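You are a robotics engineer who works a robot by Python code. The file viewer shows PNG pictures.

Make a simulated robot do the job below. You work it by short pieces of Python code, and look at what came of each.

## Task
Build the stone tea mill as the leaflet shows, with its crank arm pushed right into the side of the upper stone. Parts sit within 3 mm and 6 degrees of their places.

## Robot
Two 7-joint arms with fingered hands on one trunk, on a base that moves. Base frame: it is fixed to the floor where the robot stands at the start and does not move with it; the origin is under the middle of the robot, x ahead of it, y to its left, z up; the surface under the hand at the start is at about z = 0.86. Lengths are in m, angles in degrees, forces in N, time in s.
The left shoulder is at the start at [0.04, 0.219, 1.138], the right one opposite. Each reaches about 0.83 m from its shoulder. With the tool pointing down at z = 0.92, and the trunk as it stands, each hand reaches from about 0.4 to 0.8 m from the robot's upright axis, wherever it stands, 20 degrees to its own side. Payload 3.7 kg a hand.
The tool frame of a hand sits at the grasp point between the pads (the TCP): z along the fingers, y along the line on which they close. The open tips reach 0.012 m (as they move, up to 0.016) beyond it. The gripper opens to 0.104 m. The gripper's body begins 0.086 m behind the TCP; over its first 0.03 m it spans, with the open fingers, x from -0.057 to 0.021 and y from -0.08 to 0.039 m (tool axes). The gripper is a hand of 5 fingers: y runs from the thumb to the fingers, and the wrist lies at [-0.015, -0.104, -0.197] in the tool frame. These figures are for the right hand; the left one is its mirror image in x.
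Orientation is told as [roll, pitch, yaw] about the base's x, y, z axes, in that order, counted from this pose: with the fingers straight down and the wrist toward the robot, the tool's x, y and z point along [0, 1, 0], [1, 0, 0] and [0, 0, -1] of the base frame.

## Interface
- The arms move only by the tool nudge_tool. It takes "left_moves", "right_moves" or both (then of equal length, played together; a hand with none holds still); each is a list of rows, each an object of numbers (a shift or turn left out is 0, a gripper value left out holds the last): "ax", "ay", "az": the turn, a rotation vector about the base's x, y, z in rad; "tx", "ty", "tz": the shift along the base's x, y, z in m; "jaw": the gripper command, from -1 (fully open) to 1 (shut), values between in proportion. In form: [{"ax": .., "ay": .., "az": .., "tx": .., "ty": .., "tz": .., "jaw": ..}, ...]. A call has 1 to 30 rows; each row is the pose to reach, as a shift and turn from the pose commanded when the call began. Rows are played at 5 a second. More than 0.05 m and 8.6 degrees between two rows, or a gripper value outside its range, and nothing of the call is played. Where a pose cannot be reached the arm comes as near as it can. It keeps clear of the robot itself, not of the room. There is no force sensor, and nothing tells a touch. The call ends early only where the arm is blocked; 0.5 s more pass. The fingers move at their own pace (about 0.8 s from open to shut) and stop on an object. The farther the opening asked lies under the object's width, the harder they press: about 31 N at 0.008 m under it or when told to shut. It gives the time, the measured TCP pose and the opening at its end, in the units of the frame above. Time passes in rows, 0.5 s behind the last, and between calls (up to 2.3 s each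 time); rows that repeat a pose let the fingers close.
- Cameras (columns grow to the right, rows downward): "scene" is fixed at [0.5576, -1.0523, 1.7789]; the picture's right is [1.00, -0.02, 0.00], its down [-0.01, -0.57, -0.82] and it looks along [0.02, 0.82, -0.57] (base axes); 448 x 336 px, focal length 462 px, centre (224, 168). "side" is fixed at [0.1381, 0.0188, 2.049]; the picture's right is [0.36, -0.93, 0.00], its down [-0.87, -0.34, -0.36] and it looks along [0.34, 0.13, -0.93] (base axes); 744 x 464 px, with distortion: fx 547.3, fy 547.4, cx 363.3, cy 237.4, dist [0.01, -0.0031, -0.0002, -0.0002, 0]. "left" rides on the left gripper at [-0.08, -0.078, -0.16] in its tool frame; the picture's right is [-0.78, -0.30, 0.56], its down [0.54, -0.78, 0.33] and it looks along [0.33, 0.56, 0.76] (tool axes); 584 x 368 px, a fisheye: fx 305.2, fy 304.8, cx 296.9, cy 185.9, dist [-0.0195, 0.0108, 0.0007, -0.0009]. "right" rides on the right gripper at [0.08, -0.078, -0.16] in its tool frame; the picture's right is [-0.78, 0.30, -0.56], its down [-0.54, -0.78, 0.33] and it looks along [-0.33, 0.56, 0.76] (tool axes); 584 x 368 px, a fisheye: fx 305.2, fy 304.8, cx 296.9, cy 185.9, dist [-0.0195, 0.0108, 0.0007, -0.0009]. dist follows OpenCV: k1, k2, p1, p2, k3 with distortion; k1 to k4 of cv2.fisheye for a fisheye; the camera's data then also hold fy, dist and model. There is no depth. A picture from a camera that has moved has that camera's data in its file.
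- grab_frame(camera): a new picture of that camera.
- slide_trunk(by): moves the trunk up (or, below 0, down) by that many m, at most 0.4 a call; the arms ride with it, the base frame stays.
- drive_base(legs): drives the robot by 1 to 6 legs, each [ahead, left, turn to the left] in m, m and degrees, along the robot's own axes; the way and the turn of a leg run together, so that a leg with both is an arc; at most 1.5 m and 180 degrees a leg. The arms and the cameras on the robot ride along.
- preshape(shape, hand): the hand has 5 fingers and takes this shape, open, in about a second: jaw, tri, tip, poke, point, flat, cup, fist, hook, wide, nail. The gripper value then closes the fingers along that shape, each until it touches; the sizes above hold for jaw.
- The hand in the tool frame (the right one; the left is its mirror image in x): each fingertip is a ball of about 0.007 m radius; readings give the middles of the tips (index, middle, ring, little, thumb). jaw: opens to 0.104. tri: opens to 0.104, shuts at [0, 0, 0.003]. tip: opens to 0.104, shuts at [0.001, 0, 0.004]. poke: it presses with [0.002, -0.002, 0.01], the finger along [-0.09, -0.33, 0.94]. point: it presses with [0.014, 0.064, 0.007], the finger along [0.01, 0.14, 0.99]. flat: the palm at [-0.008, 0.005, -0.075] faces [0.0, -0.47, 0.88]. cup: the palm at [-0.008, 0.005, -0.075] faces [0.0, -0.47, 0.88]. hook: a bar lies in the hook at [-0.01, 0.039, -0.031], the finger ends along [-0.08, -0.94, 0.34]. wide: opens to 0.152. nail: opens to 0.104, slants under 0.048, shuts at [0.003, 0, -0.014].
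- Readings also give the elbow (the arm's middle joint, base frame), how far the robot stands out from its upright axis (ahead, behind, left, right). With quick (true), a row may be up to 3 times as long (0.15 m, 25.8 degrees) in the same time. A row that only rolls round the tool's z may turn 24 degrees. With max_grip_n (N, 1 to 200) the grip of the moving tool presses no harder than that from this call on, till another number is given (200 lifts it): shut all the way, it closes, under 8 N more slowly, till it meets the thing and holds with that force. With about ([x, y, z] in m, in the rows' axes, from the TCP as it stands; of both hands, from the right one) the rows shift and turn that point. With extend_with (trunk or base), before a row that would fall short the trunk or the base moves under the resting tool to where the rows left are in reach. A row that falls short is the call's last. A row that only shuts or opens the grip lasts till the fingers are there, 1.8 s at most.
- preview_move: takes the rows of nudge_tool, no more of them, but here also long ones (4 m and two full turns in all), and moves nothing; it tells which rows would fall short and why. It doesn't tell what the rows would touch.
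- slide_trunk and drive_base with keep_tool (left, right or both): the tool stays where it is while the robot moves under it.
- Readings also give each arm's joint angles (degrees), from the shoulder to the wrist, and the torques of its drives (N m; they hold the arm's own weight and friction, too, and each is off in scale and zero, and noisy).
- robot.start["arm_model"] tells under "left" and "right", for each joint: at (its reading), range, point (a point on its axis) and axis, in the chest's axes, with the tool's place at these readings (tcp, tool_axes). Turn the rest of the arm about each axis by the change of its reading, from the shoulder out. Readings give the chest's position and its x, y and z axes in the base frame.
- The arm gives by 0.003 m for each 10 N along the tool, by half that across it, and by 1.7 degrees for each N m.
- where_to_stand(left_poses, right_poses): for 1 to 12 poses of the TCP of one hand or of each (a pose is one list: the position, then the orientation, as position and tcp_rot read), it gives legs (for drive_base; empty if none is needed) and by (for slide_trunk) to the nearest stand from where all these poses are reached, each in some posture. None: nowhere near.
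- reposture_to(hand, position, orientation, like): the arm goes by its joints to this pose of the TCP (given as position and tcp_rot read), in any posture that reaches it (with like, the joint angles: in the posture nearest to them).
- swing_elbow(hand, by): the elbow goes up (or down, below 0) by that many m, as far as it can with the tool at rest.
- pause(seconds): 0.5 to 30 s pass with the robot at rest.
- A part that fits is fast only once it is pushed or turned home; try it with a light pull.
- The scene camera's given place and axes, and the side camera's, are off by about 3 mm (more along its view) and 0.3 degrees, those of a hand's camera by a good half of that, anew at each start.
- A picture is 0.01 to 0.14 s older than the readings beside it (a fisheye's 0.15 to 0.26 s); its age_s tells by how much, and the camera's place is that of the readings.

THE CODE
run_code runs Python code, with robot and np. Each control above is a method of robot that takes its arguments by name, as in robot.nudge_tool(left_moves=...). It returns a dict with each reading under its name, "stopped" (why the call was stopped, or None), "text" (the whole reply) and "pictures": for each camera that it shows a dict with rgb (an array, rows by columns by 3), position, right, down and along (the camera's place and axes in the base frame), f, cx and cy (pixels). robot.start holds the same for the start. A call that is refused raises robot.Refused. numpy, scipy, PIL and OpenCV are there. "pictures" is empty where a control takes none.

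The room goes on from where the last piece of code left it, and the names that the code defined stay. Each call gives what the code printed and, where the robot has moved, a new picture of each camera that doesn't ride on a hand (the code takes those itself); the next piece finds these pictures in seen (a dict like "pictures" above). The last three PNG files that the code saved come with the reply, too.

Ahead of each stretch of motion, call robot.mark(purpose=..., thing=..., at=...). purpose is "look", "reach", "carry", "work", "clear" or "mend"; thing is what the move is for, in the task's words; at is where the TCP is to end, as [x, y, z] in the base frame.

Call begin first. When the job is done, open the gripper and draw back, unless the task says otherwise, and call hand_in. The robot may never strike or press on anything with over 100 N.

Request:
begin()

```text
The code runs in /workdir/runs/start0.
time: 0.0
left_position: [0.4628, 0.3973, 1.1461]
left_tcp_rot: [-0.1, 0.1, 0.1]
left_finger_gap: 0.1036
left_shape: jaw
left_fingertips: [[-0.0057, 0.0587, 0.0032], [0.011, 0.0591, 0.0044], [0.0278, 0.0599, 0.0], [0.0425, 0.0567, -0.0185], [0.0001, -0.0585, 0.002]]
left_joint angles: [-12.3, 114.8, 32.0, 100.0, 103.2, -68.2, 24.0]
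left_joint torques: [7.66, 10.15, 5.3, -1.6, -0.31, 0.81, 0.07]
left_elbow: [0.087, 0.5035, 1.2733]
right_position: [0.5635, -0.0836, 1.0866]
right_tcp_rot: [0.0, 0.1, 0.0]
right_finger_gap: 0.1037
right_shape: jaw
right_fingertips: [[0.0059, 0.0583, 0.0033], [-0.012, 0.0586, 0.0039], [-0.028, 0.0589, -0.0001], [-0.0436, 0.0568, -0.0196], [-0.0004, -0.0593, 0.002]]
right_joint angles: [88.2, 22.6, -59.0, 90.5, -126.1, 101.6, -125.8]
right_joint torques: [17.81, 0.89, 6.71, 1.49, -0.61, -0.45, 0.14]
right_elbow: [0.3394, -0.3261, 1.1408]
trunk travel left (down, up): [-0.375, 0.096]
robot x, y, heading: [-0.0005, 0.0035, 0.4]
stands out: [0.639, 0.359, 0.578, 0.399]
chest position: [0.0031, 0.0019, 1.1376]
chest axes: [[1.0, 0.0, -0.0019], [0.0, 1.0, -0.0014], [0.0019, 0.0014, 1.0]]
at 0 s; pictures: scene, side
```

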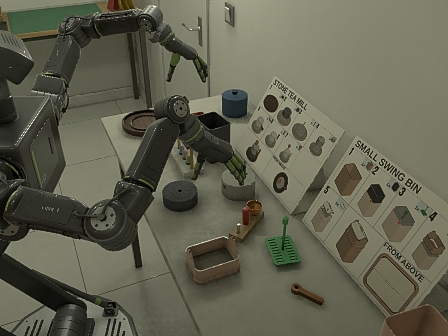

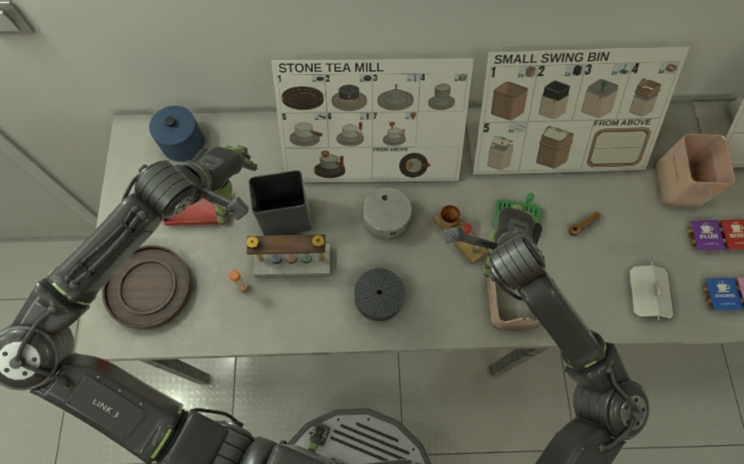

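```python
import numpy as np, cv2
from PIL import Image
print(robot.start.keys())
for k,v in robot.start['pictures'].items():
    print(k,{a:(b if a!='rgb' else b.shape) for a,b in v.items()})
print(robot.start['arm_model'])
def save(name,img,scale=1,box=None):
    if box is not None:
        x0,y0,x1,y1=box; img=img[y0:y1,x0:x1]
    if scale!=1: img=cv2.resize(img,None,fx=scale,fy=scale,interpolation=cv2.INTER_CUBIC)
    Image.fromarray(img).save(name)
S0=robot.start['pictures']
save('leaf.png',S0['side']['rgb'],6,(265,50,480,190))
rl=robot.grab_frame(camera='left'); rr=robot.grab_frame(camera='right')
print(rl.keys())
L0=rl['pictures']['left'];R0=rr['pictures']['right']
print({a:(b if a!='rgb' else b.shape) for a,b in L0.items()})
print({a:(b if a!='rgb' else b.shape) for a,b in R0.items()})
save('l.png',L0['rgb'],2);save('r.png',R0['rgb'],2)
```

```text
dict_keys(['stopped', 'text', 'time', 'left_position', 'left_tcp_rot', 'left_finger_gap', 'left_shape', 'left_fingertips', 'left_joint angles', 'left_joint torques', 'left_elbow', 'right_position', 'right_tcp_rot', 'right_finger_gap', 'right_shape', 'right_fingertips', 'right_joint angles', 'right_joint torques', 'right_elbow', 'trunk travel left (down, up)', 'robot x, y, heading', 'stands out', 'chest position', 'chest axes', 'pictures', 'arm_model'])
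scene {'position': array([ 0.5576, -1.0523,  1.7789]), 'right': array([ 0.9998, -0.0188,  0.    ]), 'down': array([-0.0107, -0.5688, -0.8224]), 'along': array([ 0.0154,  0.8223, -0.5689]), 'f': 461.6, 'cx': 224.0, 'cy': 168.0, 'age_s': 0.097, 'rgb': (336, 448, 3)}
right {'position': array([ 0.4867, -0.0036,  1.2481]), 'right': array([ 0.2992, -0.774 ,  0.558 ]), 'down': array([-0.7768, -0.5372, -0.3287]), 'along': array([ 0.5542, -0.3351, -0.762 ]), 'f': 305.2, 'cx': 296.9, 'cy': 185.9, 'fy': 304.8, 'dist': array([-0.0195,  0.0108,  0.0007, -0.0009]), 'model': 'fisheye', 'age_s': 0.167, 'rgb': (368, 584, 3)}
left {'position': array([0.3857, 0.3154, 1.3071]), 'right': array([-0.2957, -0.7763, -0.5567]), 'down': array([-0.7779,  0.5339, -0.3313]), 'along': array([ 0.5545,  0.335 , -0.7618]), 'f': 305.2, 'cx': 296.9, 'cy': 185.9, 'fy': 304.8, 'dist': array([-0.0195,  0.0108,  0.0007, -0.0009]), 'model': 'fisheye', 'age_s': 0.168, 'rgb': (368, 584, 3)}
side {'position': array([0.1381, 0.0188, 2.049 ]), 'right': array([ 0.3612, -0.9325,  0.    ]), 'down': array([-0.8697, -0.3369, -0.3607]), 'along': array([ 0.3364,  0.1303, -0.9327]), 'f': 547.3, 'cx': 363.3, 'cy': 237.4, 'fy': 547.4, 'dist': array([ 0.01  , -0.0031, -0.0002, -0.0002,  0.    ]), 'model': 'radial', 'age_s': 0.092, 'rgb': (464, 744, 3)}
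{'left': {'at': [-12.25, 114.83, 32.01, 99.98, 103.18, -68.18, 24.01], 'range': [[-66.0, 170.0], [-23.0, 147.0], [-147.0, 147.0], [2.0, 144.0], [-164.0, 164.0], [-115.0, 115.0], [-172.0, 172.0]], 'point': [[0.0378, 0.149, 0.0009], [0.0378, 0.2175, 0.001], [0.0462, 0.3038, 0.0402], [0.0845, 0.5008, 0.1374], [0.1738, 0.4825, 0.1668], [0.3532, 0.4075, 0.2097], [0.3864, 0.4076, 0.1659]], 'axis': [[0.0, -1.0, -0.0014], [0.9776, 0.0003, -0.2104], [-0.0883, -0.907, -0.4118], [0.3564, 0.3573, -0.8634], [-0.9008, 0.3769, -0.2158], [-0.3229, -0.9135, -0.2473], [-0.6044, -0.002, 0.7967]], 'slides': [False, False, False, False, False, False, False], 'tcp': [0.4583, 0.393, 0.0128], 'tool_axes': [[-0.0013, 1.0, 0.0016], [1.0, 0.0013, 0.0032], [0.0032, 0.0016, -1.0]]}, 'right': {'at': [88.16, 22.56, -58.95, 90.55, -126.07, 101.57, -125.75], 'range': [[-66.0, 170.0], [-23.0, 147.0], [-147.0, 147.0], [2.0, 144.0], [-164.0, 164.0], [-115.0, 115.0], [-172.0, 172.0]], 'point': [[0.0378, -0.1522, 0.0004], [0.0378, -0.2208, 0.0003], [0.1257, -0.2573, -0.0024], [0.3375, -0.3266, 0.0014], [0.3875, -0.2598, 0.0485], [0.4542, -0.1017, 0.1494], [0.4874, -0.1016, 0.1055]], 'axis': [[0.0, -1.0, -0.0014], [-0.0303, 0.0014, -0.9995], [0.923, -0.3837, -0.0285], [-0.1719, -0.4775, 0.8617], [0.3354, 0.7941, 0.5069], [-0.6476, 0.5851, -0.4881], [0.6031, 0.002, -0.7977]], 'slides': [False, False, False, False, False, False, False], 'tcp': [0.559, -0.0862, -0.0477], 'tool_axes': [[-0.0004, 1.0, 0.0022], [1.0, 0.0004, 0.0016], [0.0016, 0.0022, -1.0]]}}
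dict_keys(['stopped', 'text', 'taken', 'pictures'])
{'position': array([0.3857, 0.3154, 1.3071]), 'right': array([-0.2957, -0.7763, -0.5567]), 'down': array([-0.7779,  0.5339, -0.3313]), 'along': array([ 0.5545,  0.335 , -0.7618]), 'f': 305.2, 'cx': 296.9, 'cy': 185.9, 'fy': 304.8, 'dist': array([-0.0195,  0.0108,  0.0007, -0.0009]), 'model': 'fisheye', 'age_s': 0.168, 'rgb': (368, 584, 3)}
{'position': array([ 0.4867, -0.0036,  1.2481]), 'right': array([ 0.2992, -0.774 ,  0.558 ]), 'down': array([-0.7768, -0.5372, -0.3287]), 'along': array([ 0.5542, -0.3351, -0.762 ]), 'f': 305.2, 'cx': 296.9, 'cy': 185.9, 'fy': 304.8, 'dist': array([-0.0195,  0.0108,  0.0007, -0.0009]), 'model': 'fisheye', 'age_s': 0.167, 'rgb': (368, 584, 3)}
at 0 s; pictures: leaf.png, l.png, r.png
```

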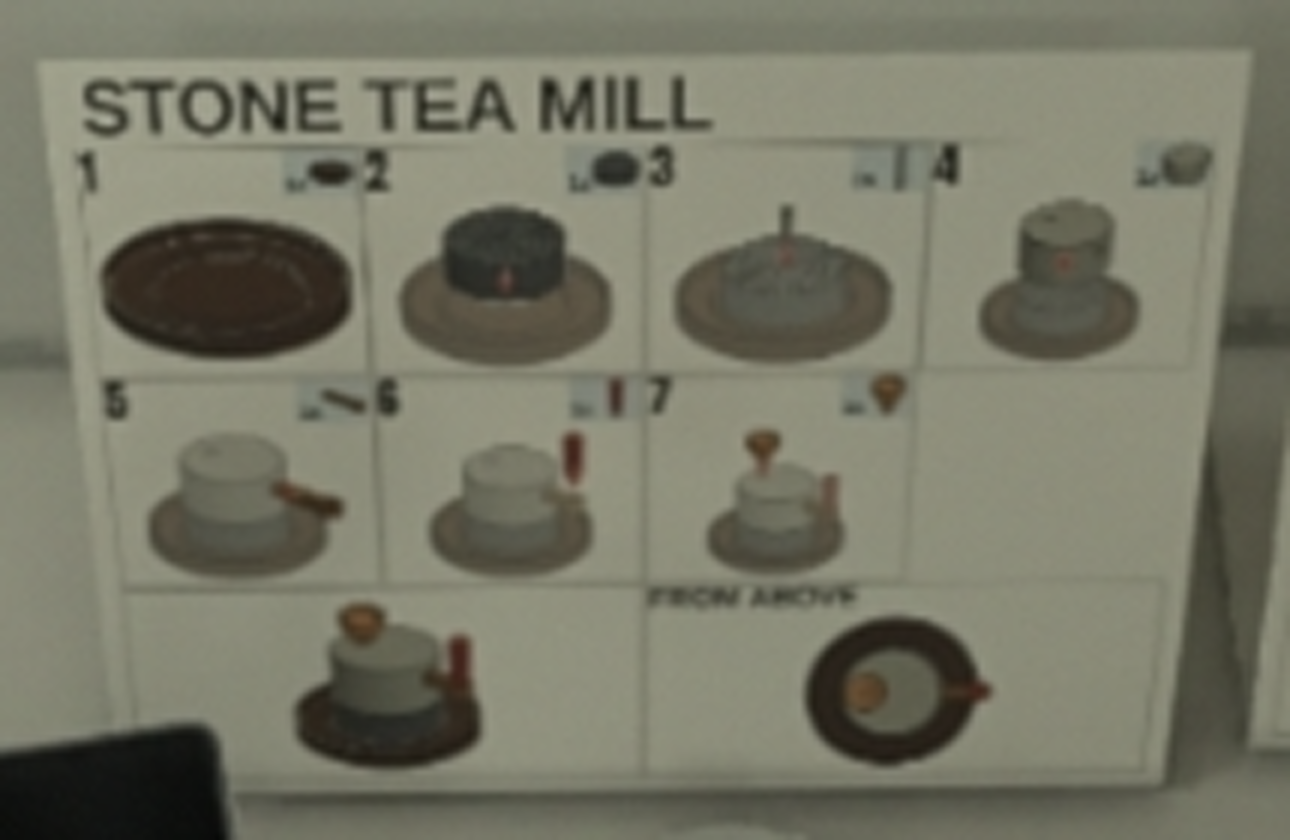

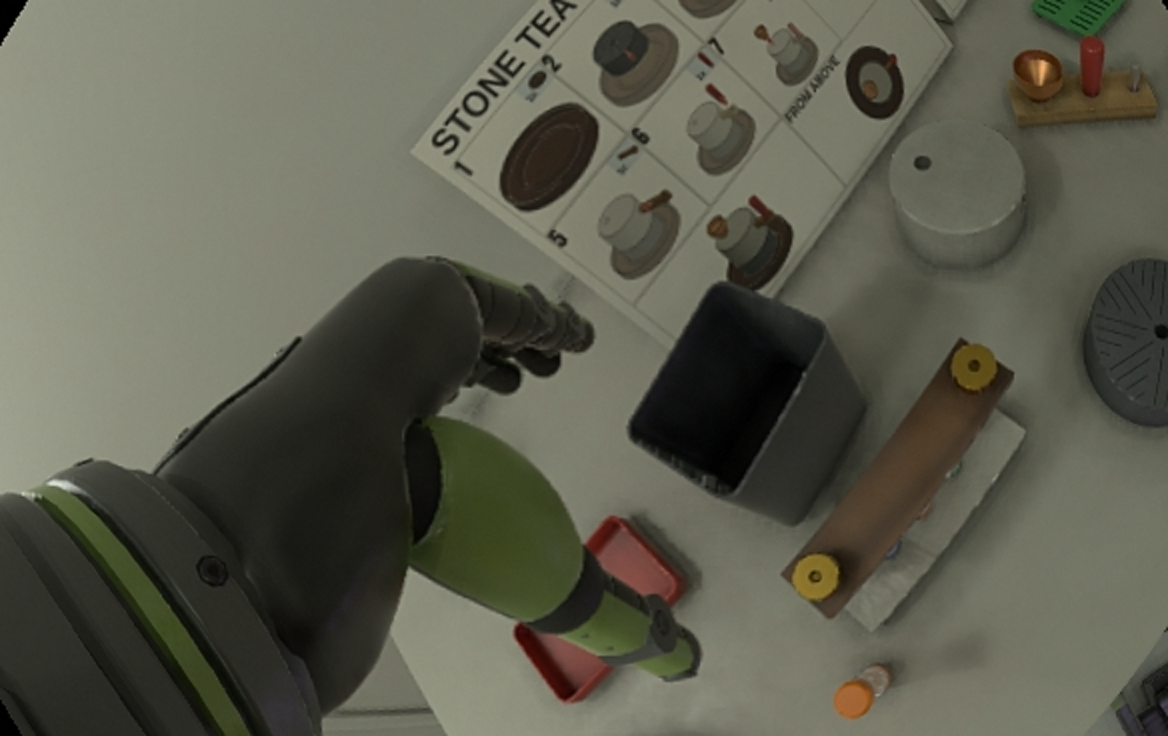

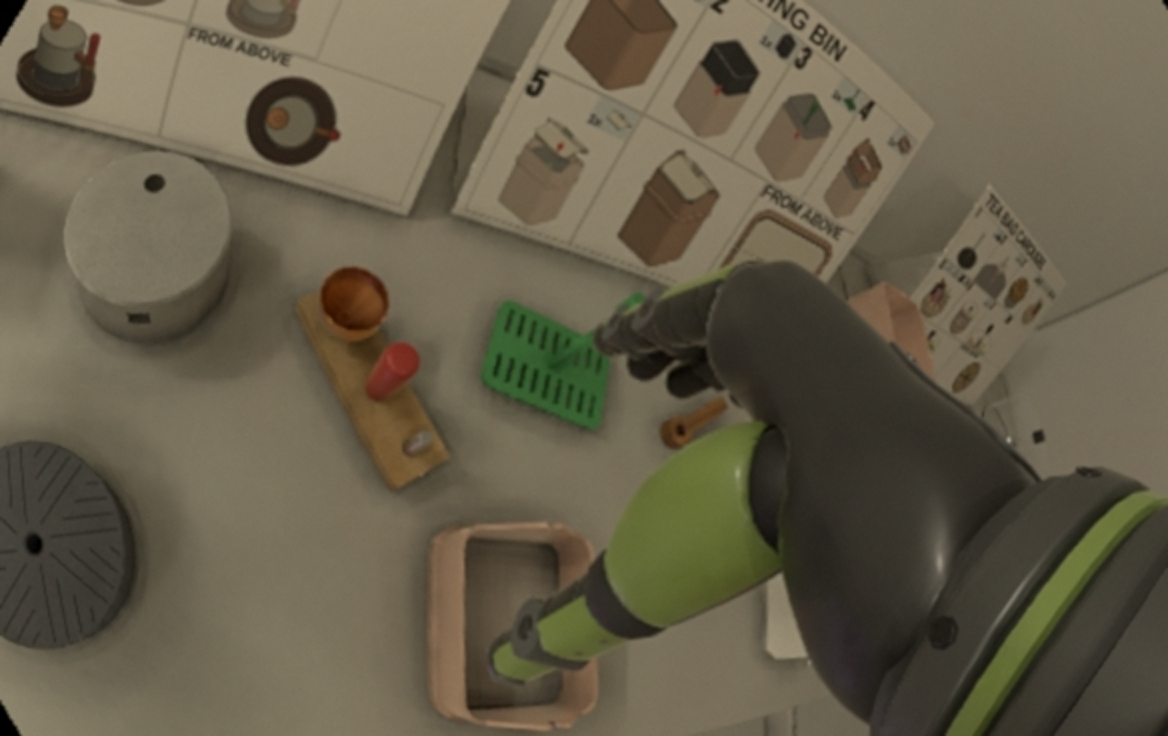

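```python
from scipy.spatial.transform import Rotation as Rot
def cam_R(c): return np.array([c['right'],c['down'],c['along']])
def project(c,P):
    P=np.atleast_2d(np.asarray(P,float))
    R=cam_R(c); q=(P-np.array(c['position']))@R.T
    fx=c['f'];fy=c.get('fy',fx)
    m=c.get('model')
    if m=='fisheye':
        r=np.hypot(q[:,0],q[:,1]); th=np.arctan2(r,q[:,2]); k=c['dist']
        td=th*(1+k[0]*th**2+k[1]*th**4+k[2]*th**6+k[3]*th**8)
        s=td/np.maximum(r,1e-12)
        x=q[:,0]*s;y=q[:,1]*s
    else:
        x=q[:,0]/q[:,2];y=q[:,1]/q[:,2]
        if m=='radial':
            k1,k2,p1,p2,k3=c['dist'];r2=x*x+y*y;f=1+k1*r2+k2*r2**2+k3*r2**3
            x,y=x*f+2*p1*x*y+p2*(r2+2*x*x), y*f+p1*(r2+2*y*y)+2*p2*x*y
    return np.stack([fx*x+c['cx'],fy*y+c['cy']],1)
def ray(c,uv):
    uv=np.atleast_2d(np.asarray(uv,float))
    fx=c['f'];fy=c.get('fy',fx)
    x=(uv[:,0]-c['cx'])/fx;y=(uv[:,1]-c['cy'])/fy
    m=c.get('model')
    if m=='fisheye':
        td=np.hypot(x,y);th=td.copy();k=c['dist']
        for i in range(20): th=td/(1+k[0]*th**2+k[1]*th**4+k[2]*th**6+k[3]*th**8)
        s=np.sin(th)/np.maximum(td,1e-12)
        d=np.stack([x*s,y*s,np.cos(th)],1)
    else:
        if m=='radial':
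            k1,k2,p1,p2,k3=c['dist'];x0,y0=x.copy(),y.copy()
            for i in range(20):
                r2=x*x+y*y;f=1+k1*r2+k2*r2**2+k3*r2**3
                x,y=(x0-2*p1*x*y-p2*(r2+2*x*x))/f,(y0-p1*(r2+2*y*y)-2*p2*x*y)/f
        d=np.stack([x,y,np.ones_like(x)],1)
    d=d@cam_R(c)
    return d/np.linalg.norm(d,axis=1,keepdims=True)
def onz(c,uv,z):
    d=ray(c,uv);p=np.array(c['position'])
    return p+d*((z-p[2])/d[:,2])[:,None]
def tri(obs):
    A=np.zeros((3,3));b=np.zeros(3)
    for c,uv in obs:
        d=ray(c,uv)[0];M=np.eye(3)-np.outer(d,d);p=np.array(c['position'])
        w=1/np.linalg.norm(p-np.array([.6,.1,.88]))**2*c['f']**2
        A+=w*M;b+=w*M@p
    P=np.linalg.solve(A,b)
    return P,[np.round(project(c,P)[0]-np.array(uv),2) for c,uv in obs]
np.set_printoptions(precision=4,suppress=True,linewidth=150)
def crop(name,c,box,scale,gain=1.0,grid=True,pts=None):
    x0,y0,x1,y1=box
    img=c['rgb'][y0:y1,x0:x1].astype(float)*gain
    img=np.clip(img,0,255).astype(np.uint8)
    img=cv2.resize(img,None,fx=scale,fy=scale,interpolation=cv2.INTER_CUBIC)
    img=np.ascontiguousarray(img)
    if grid:
        st=10 if (x1-x0)<=200 else 20
        for x in range((x0//st+1)*st,x1,st):
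            X=int((x-x0+.5)*scale);cv2.line(img,(X,0),(X,8),(255,255,0),1);cv2.putText(img,str(x),(X-12,20),0,.35,(255,255,0),1)
        for y in range((y0//st+1)*st,y1,st):
            Y=int((y-y0+.5)*scale);cv2.line(img,(0,Y),(8,Y),(255,255,0),1);cv2.putText(img,str(y),(10,Y+4),0,.35,(255,255,0),1)
    if pts is not None:
        for p in pts:
            cv2.circle(img,(int((p[0]-x0+.5)*scale),int((p[1]-y0+.5)*scale)),1,(0,255,255),-1)
    if name: Image.fromarray(img).save(name)
    return img
def avg(cam,n=8):
    ps=[robot.grab_frame(camera=cam)['pictures'][cam] for i in range(n)]
    c=dict(ps[-1]);c['rgb']=np.round(np.mean([p['rgb'].astype(float) for p in ps],0)).astype(np.uint8)
    return c
SD0=avg('side');SC0=avg('scene');L0=avg('left');R0=avg('right')
crop('a.png',SD0,(340,170,620,340),5,1.5)
crop('b.png',SC0,(110,90,340,320),5,1.5)
crop('c.png',R0,(0,50,260,330),4,1.7)
```

```text
at 0 s; pictures: a.png, b.png, c.png
```

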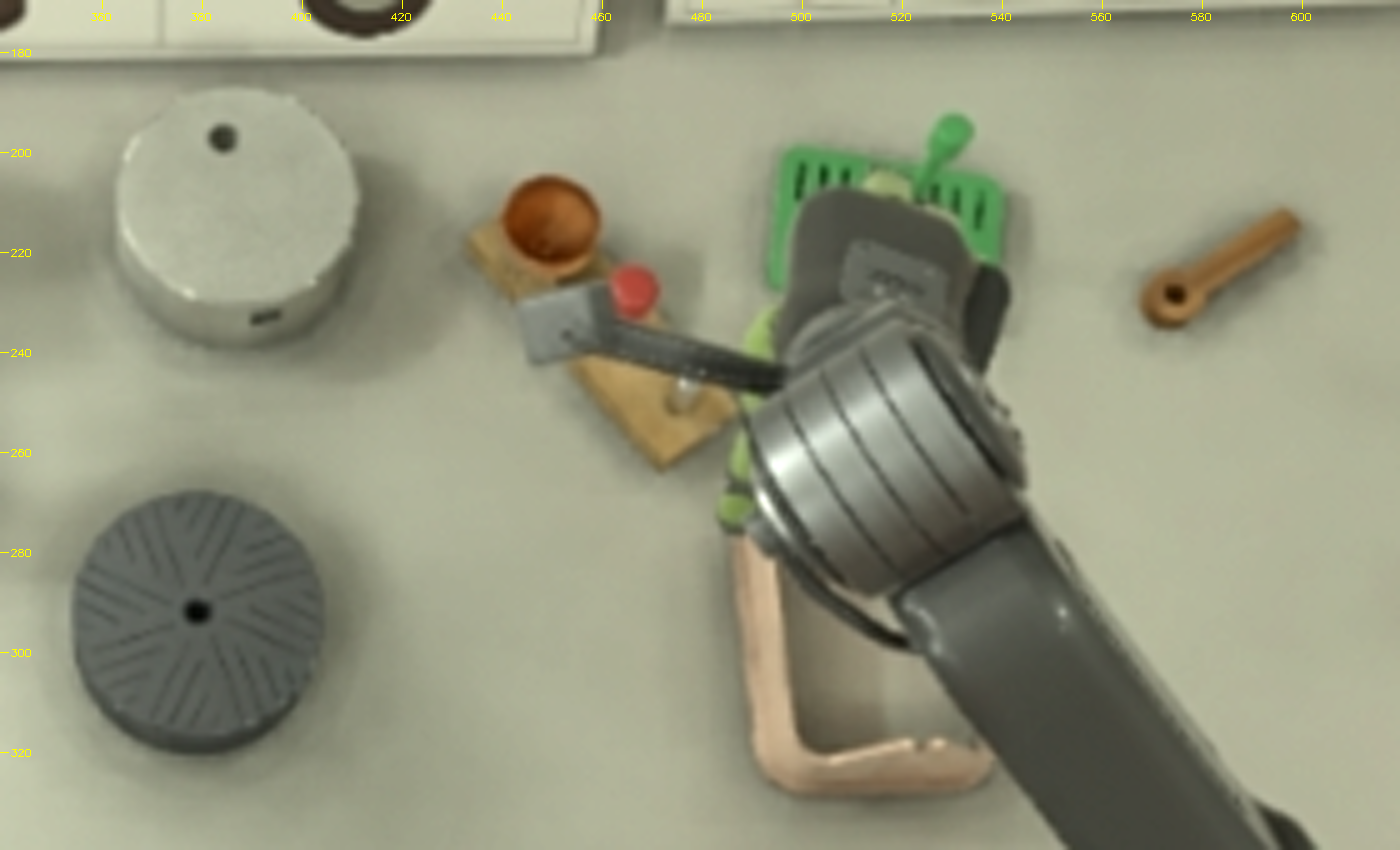

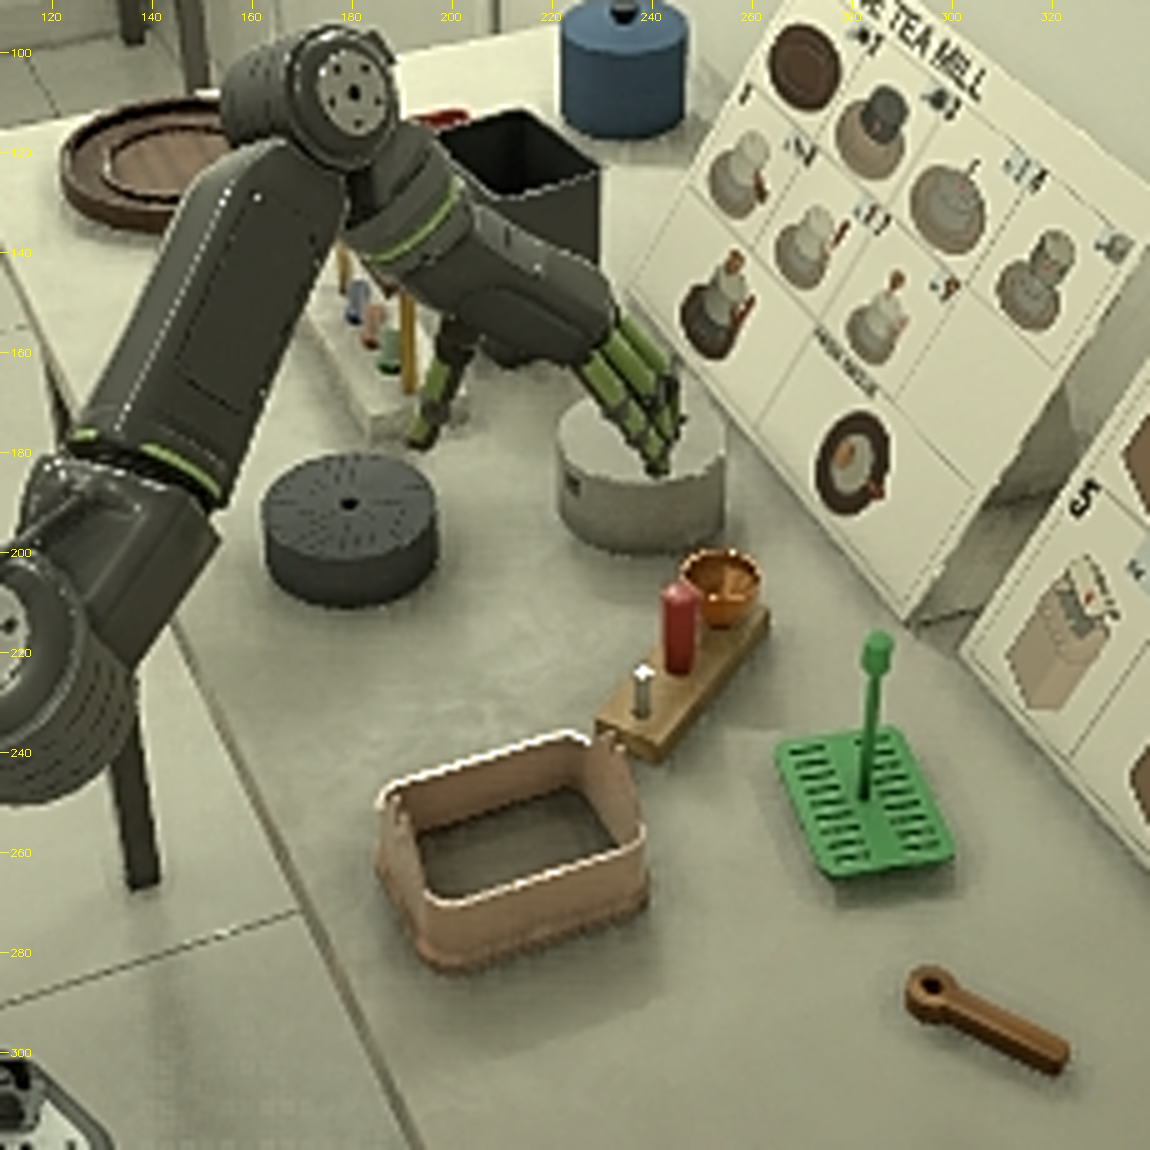

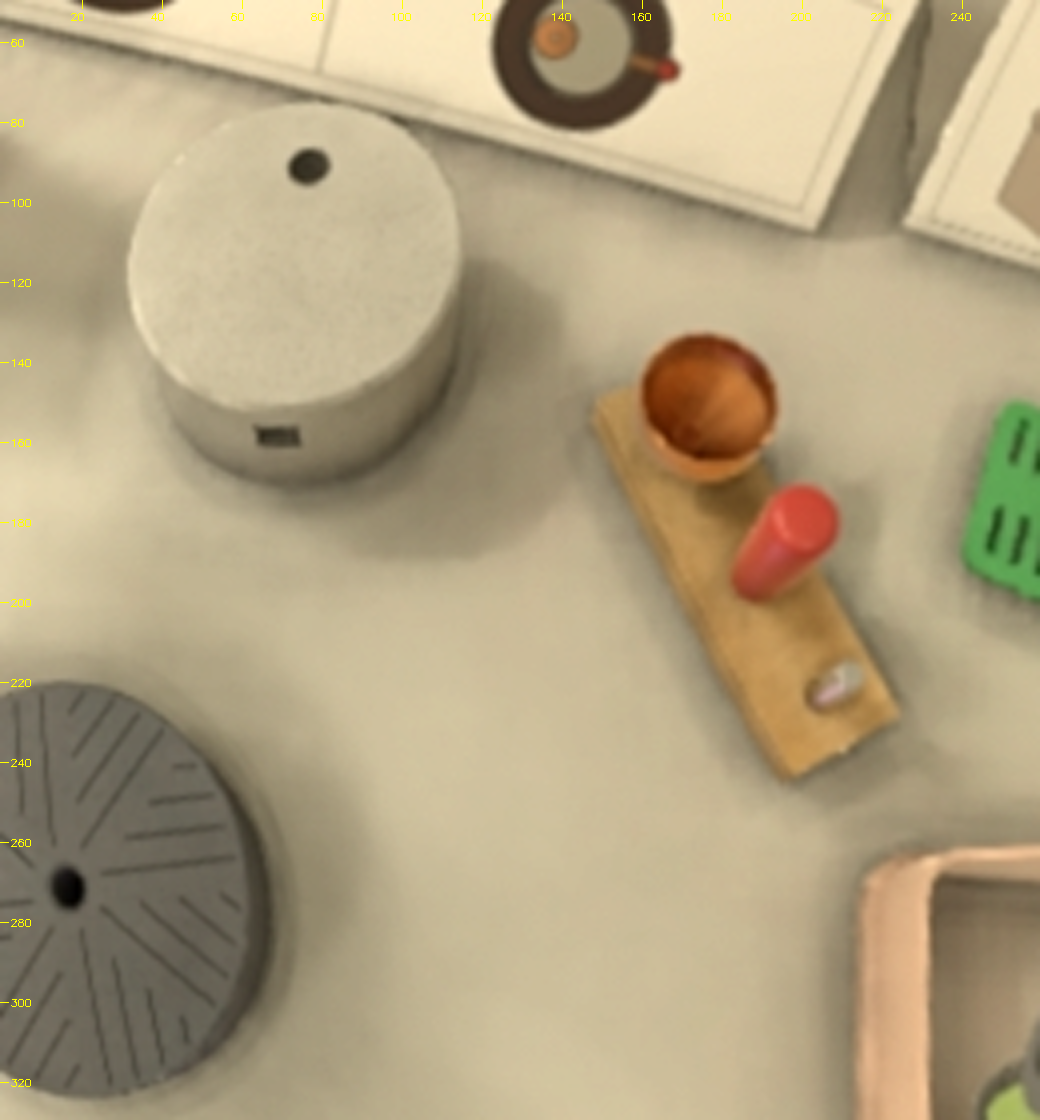

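```python
crop('a.png',L0,(200,0,480,150),5,1.6)
crop('b.png',SD0,(90,190,350,360),5,1.5)
crop('c.png',SD0,(270,60,475,185),7,1.4)
```

```text
at 0 s; pictures: a.png, b.png, c.png
```

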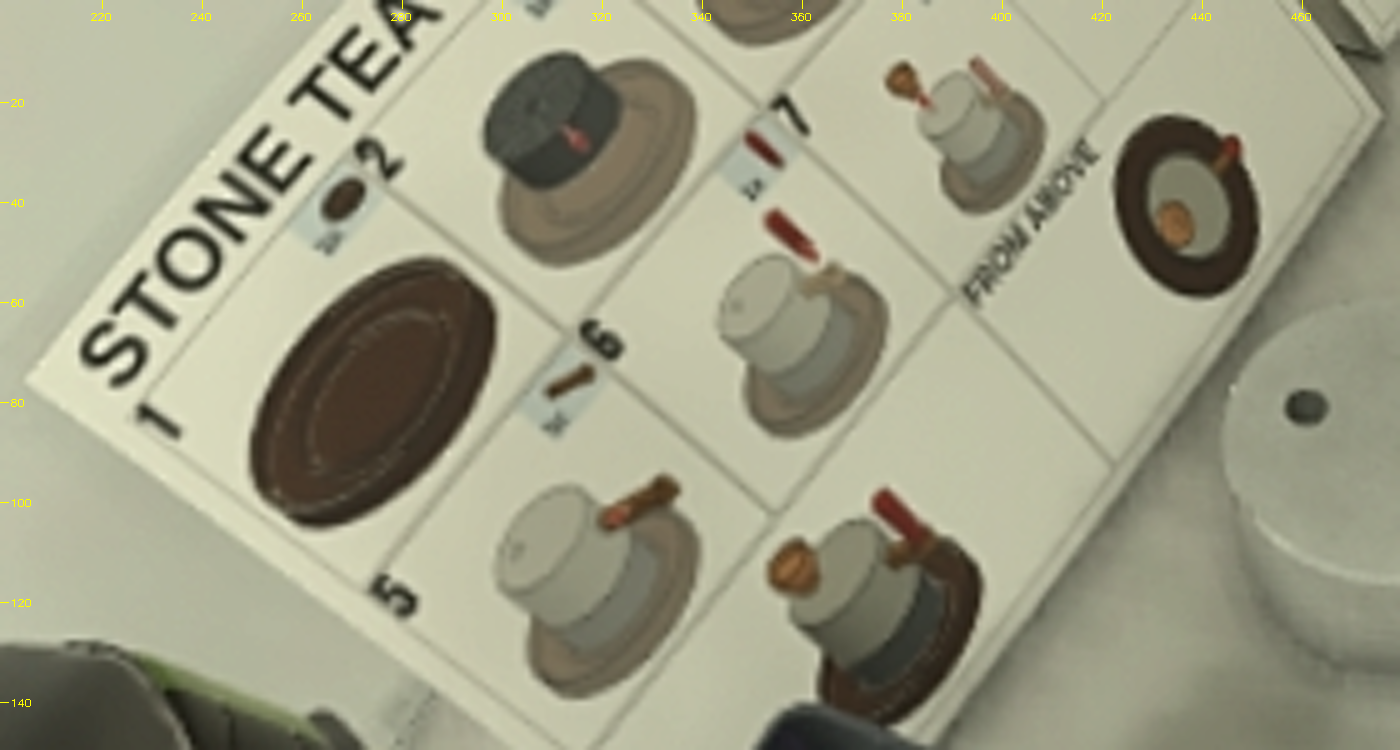

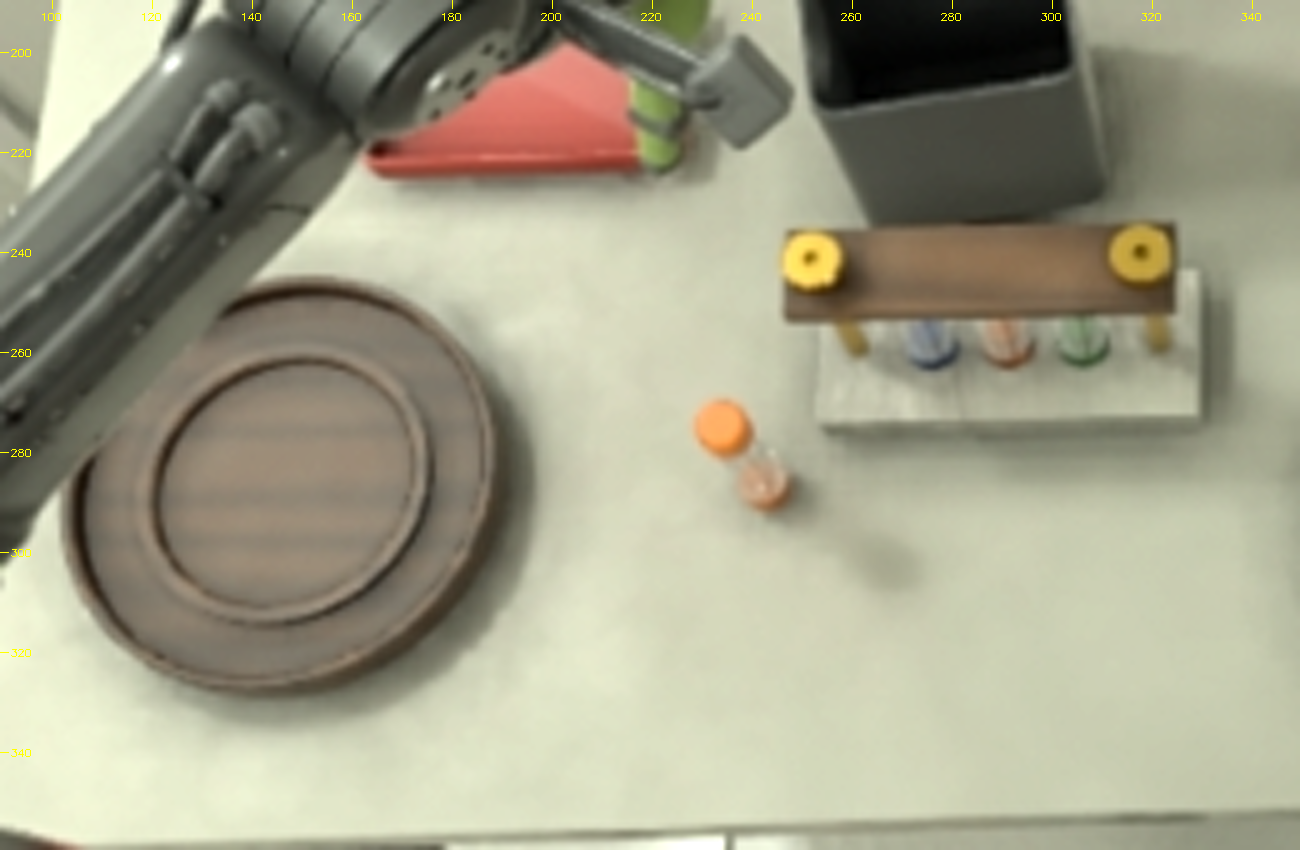

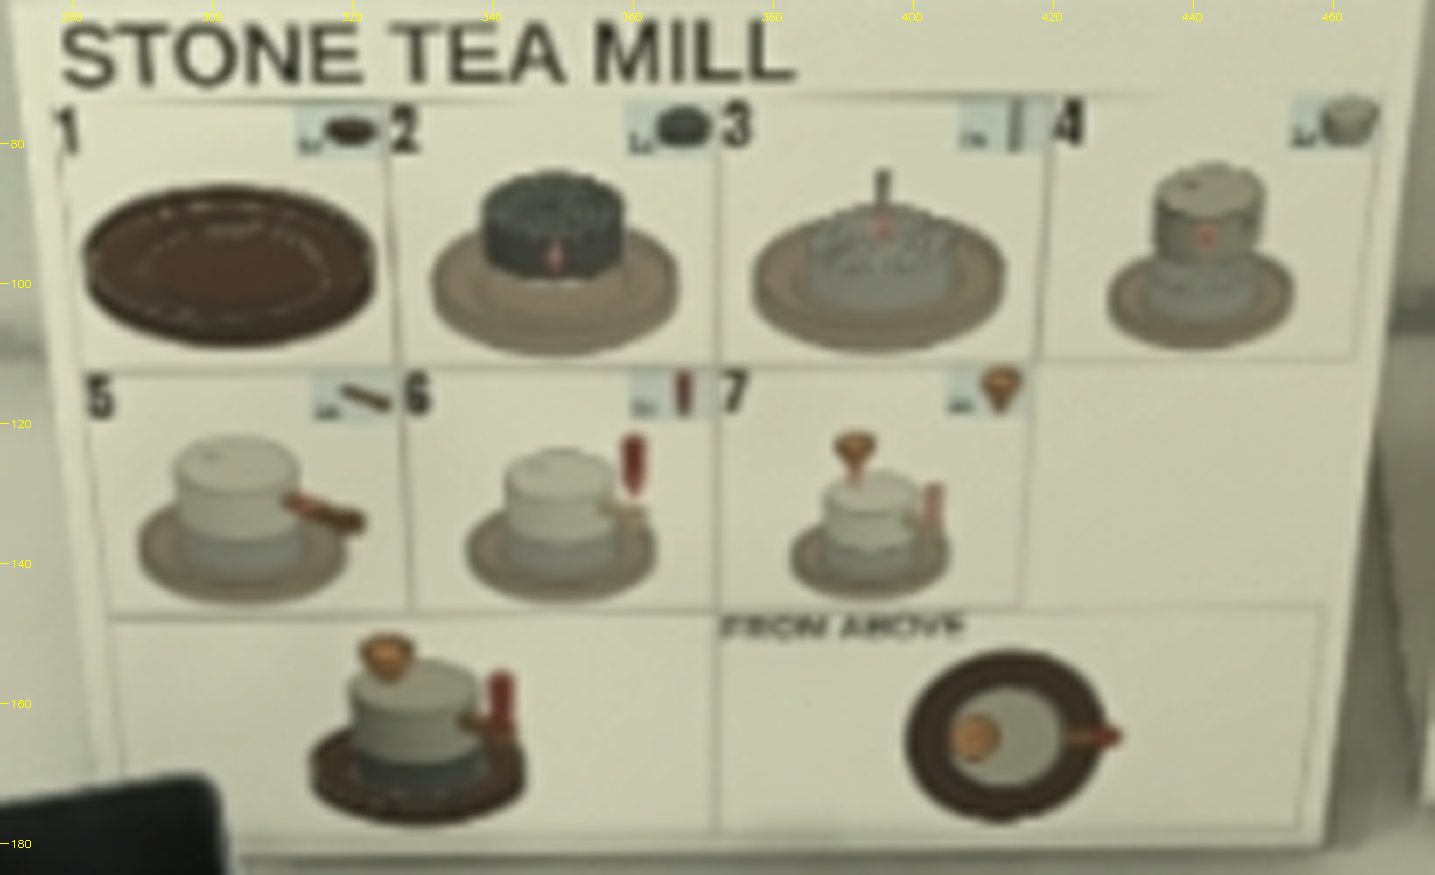

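```python
crop('a.png',L0,(430,0,584,220),6,1.6)
F={}
F['feed']=[(SD0,(383.9,197.1)),(R0,(76.5,91.0)),(L0,(460.7,80.9))]
F['socket']=[(SD0,(392.5,233.1)),(R0,(68.75,158.5)),(SC0,(224.1,186.5))]
F['lowhole']=[(SD0,(378.9,291.7)),(R0,(16.5,271.25)),(SC0,(179.3,190.1))]
F['handle']=[(SD0,(466.3,227.5)),(R0,(201,179)),(SC0,(245.7,207.9))]
F['pin']=[(SD0,(476.7,246.1)),(R0,(211,219)),(SC0,(238.3,223.9))]
F['funnel']=[(SD0,(449.7,213.3)),(R0,(176.75,149)),(SC0,(253.7,204.3))]
F['crank']=[(SD0,(574.7,228.3)),(SC0,(295.9,286.7))]
for k,o in F.items(): print(k,*tri(o))
print('dish',onz(SD0,[(147.3,286.7)],0.87))
print('table edge',onz(SD0,[(170,358.5),(345,351.5),(740,343),(113,115),(100,215)],0.86))
crop('b.png',R0,(300,170,400,250),10,2.0)
crop('c.png',SC0,(110,90,180,140),14,1.5)
```

```text
feed [0.6554 0.1689 0.9188] [array([-0.06, -0.4 ]), array([ 0.15, -0.27]), array([0.56, 0.46])]
socket [0.5862 0.1224 0.8992] [array([-0.33, -0.06]), array([-0.09,  1.11]), array([ 1.94, -1.19])]
lowhole [0.4459 0.103  0.899 ] [array([-0.53,  0.44]), array([0.05, 0.87]), array([ 2.21, -0.54])]
handle [ 0.6446 -0.0277  0.934 ] [array([-0.13, -0.42]), array([-0.25,  1.19]), array([ 1.91, -1.18])]
pin [ 0.6217 -0.0645  0.9048] [array([-0.05,  0.36]), array([-0.15,  0.53]), array([ 1.74, -0.84])]
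funnel [0.6722 0.0165 0.9119] [array([-0.28,  0.42]), array([-0.07,  0.78]), array([ 2.05, -1.41])]
crank [ 0.7583 -0.2662  0.871 ] [array([-0.13,  1.11]), array([ 1.69, -0.97])]
dish [[0.2796 0.5897 0.87  ]]
table edge [[ 0.158   0.4705  0.86  ]
 [ 0.3069  0.1265  0.86  ]
 [ 0.6327 -0.6622  0.86  ]
 [ 0.6481  0.8987  0.86  ]
 [ 0.3952  0.785   0.86  ]]
at 0 s; pictures: a.png, b.png, c.png
```

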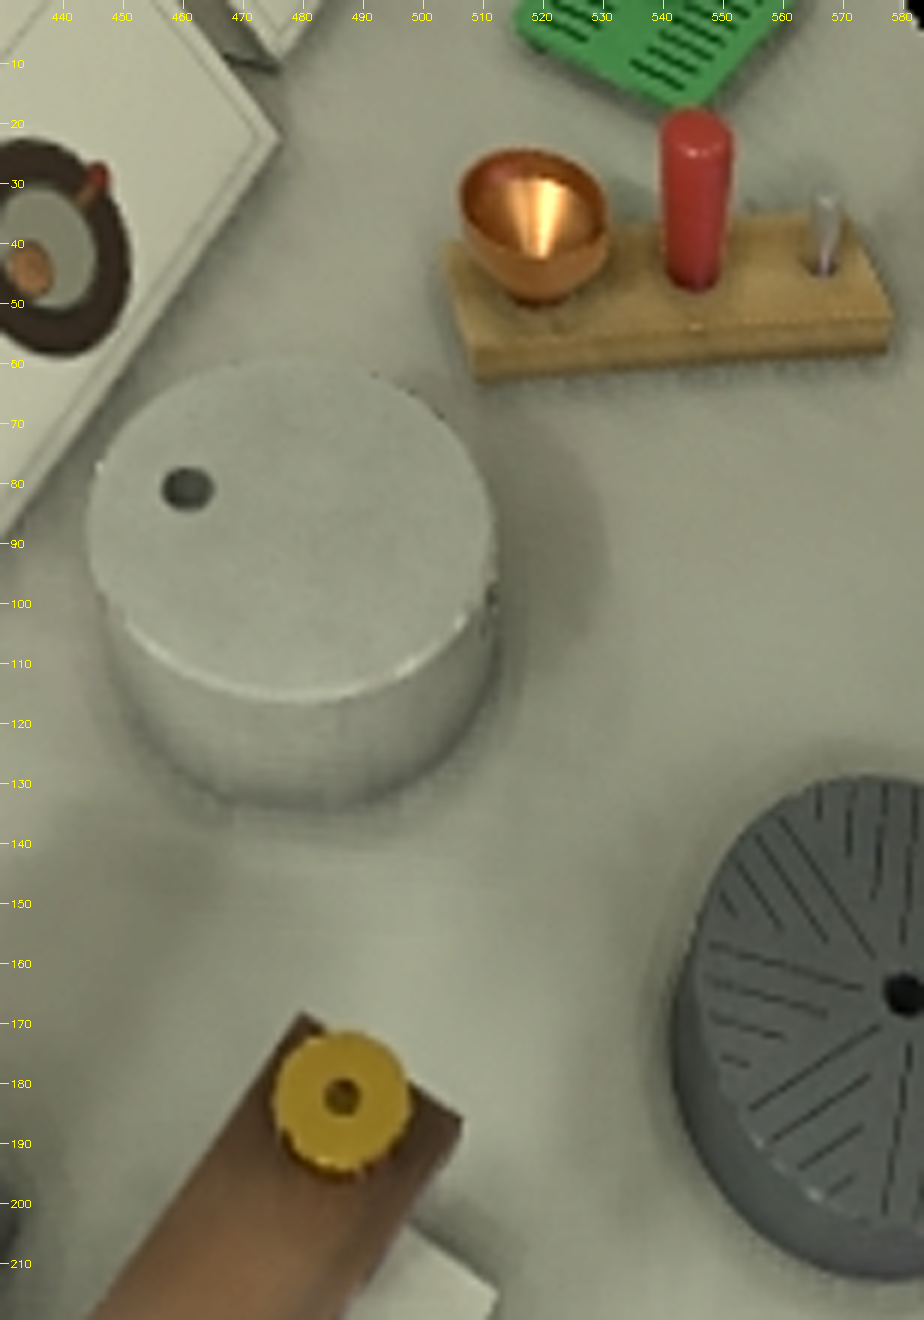

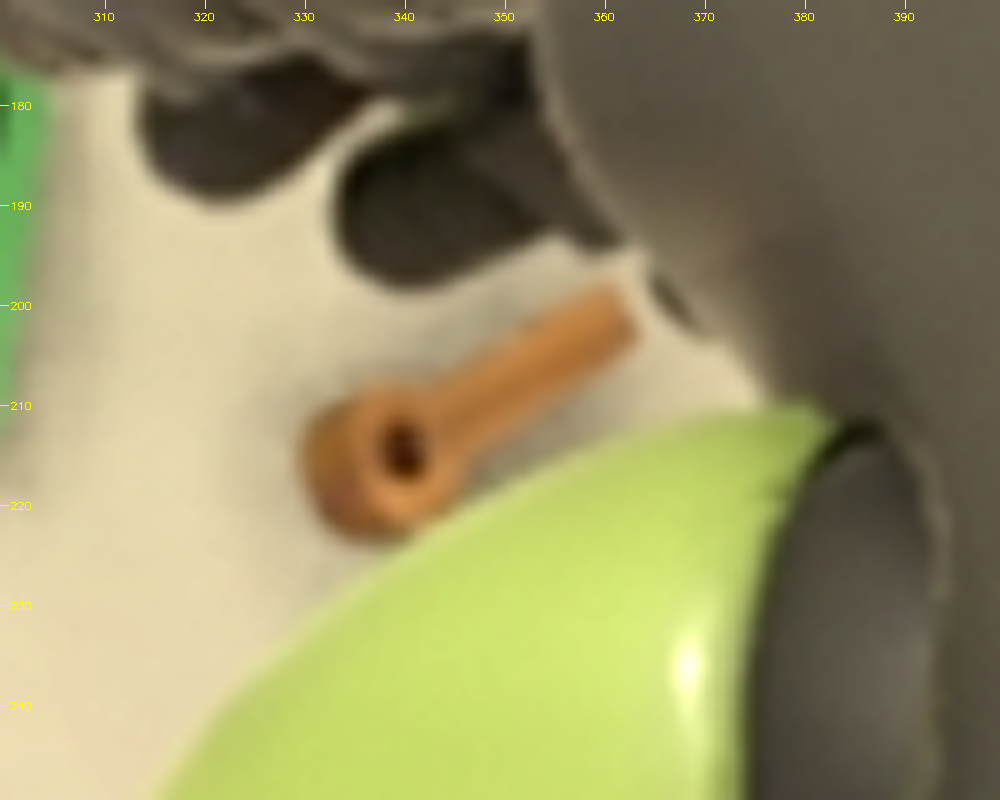

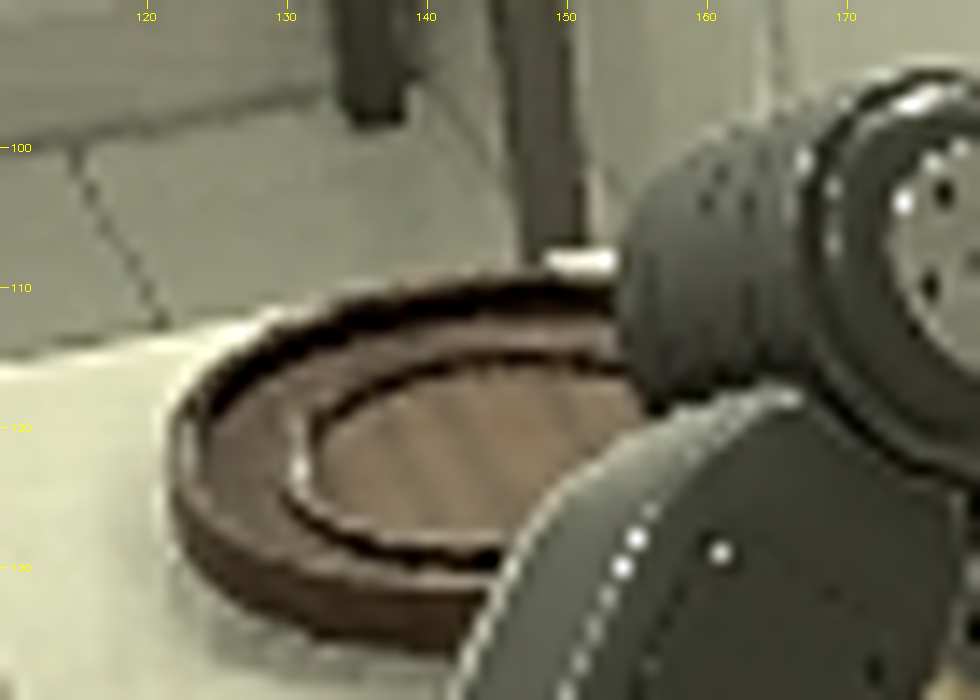

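```python
from scipy.ndimage import map_coordinates, gaussian_filter
from scipy.optimize import least_squares
ev=np.array([0.923,0.385,0]);ev/=np.linalg.norm(ev);eu=np.array([-ev[1],ev[0],0])
def uv_(P): P=np.atleast_2d(P);return np.c_[P@eu,P@ev,P[:,2]]
print('legs',uv_(onz(SD0,[(205,380),(495,370)],0.0)))
for z in (0.15,0.25,0.35): print('base front',z,onz(SD0,[(360,408),(290,445),(428,455)],z))
print('hourglass',uv_(onz(SD0,[(242.3,286)],0.86)),uv_(onz(SD0,[(233.8,274.5)],0.95)))
def circ(c,r,n=72,a0=0,a1=360,R=None):
    a=np.radians(np.linspace(a0,a1,n,endpoint=(a1-a0)<360))
    p=np.c_[r*np.cos(a),r*np.sin(a),0*a]
    if R is not None: p=p@R.T
    return p+np.array(c)
def overlay(name,c,box,scale,curves,gain=1.5):
    pts=np.vstack([project(c,P) for P in curves])
    return crop(name,c,box,scale,gain,pts=pts)
LS=np.array([0.4459,0.103,0.899]);US=np.array([0.629,0.151,0.919]);DI=np.array([0.2796,0.5897,0.87])
cur=[circ(LS,.0525),circ(LS-[0,0,.039],.0525),circ(US,.0525),circ(US-[0,0,.059],.0525),circ(DI+[0,0,.002],.057),circ(DI+[0,0,.008],.095)]
overlay('a.png',SD0,(90,180,420,340),4,cur)
overlay('b.png',R0,(0,60,140,330),4,cur)
crop('c.png',SD0,(100,330,560,464),3,1.5)
```

```text
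legs [[ 0.5344  0.3851  0.    ]
 [-0.5256  0.3934  0.    ]]
base front 0.15 [[ 0.2533  0.0751  0.15  ]
 [ 0.0648  0.245   0.15  ]
 [ 0.1977 -0.1816  0.15  ]]
base front 0.25 [[ 0.2472  0.0721  0.25  ]
 [ 0.0686  0.2331  0.25  ]
 [ 0.1946 -0.1711  0.25  ]]
base front 0.35 [[ 0.2412  0.0692  0.35  ]
 [ 0.0725  0.2212  0.35  ]
 [ 0.1915 -0.1605  0.35  ]]
hourglass [[0.2276 0.4842 0.86  ]] [[0.2268 0.4832 0.95  ]]
at 0 s; pictures: a.png, b.png, c.png
```

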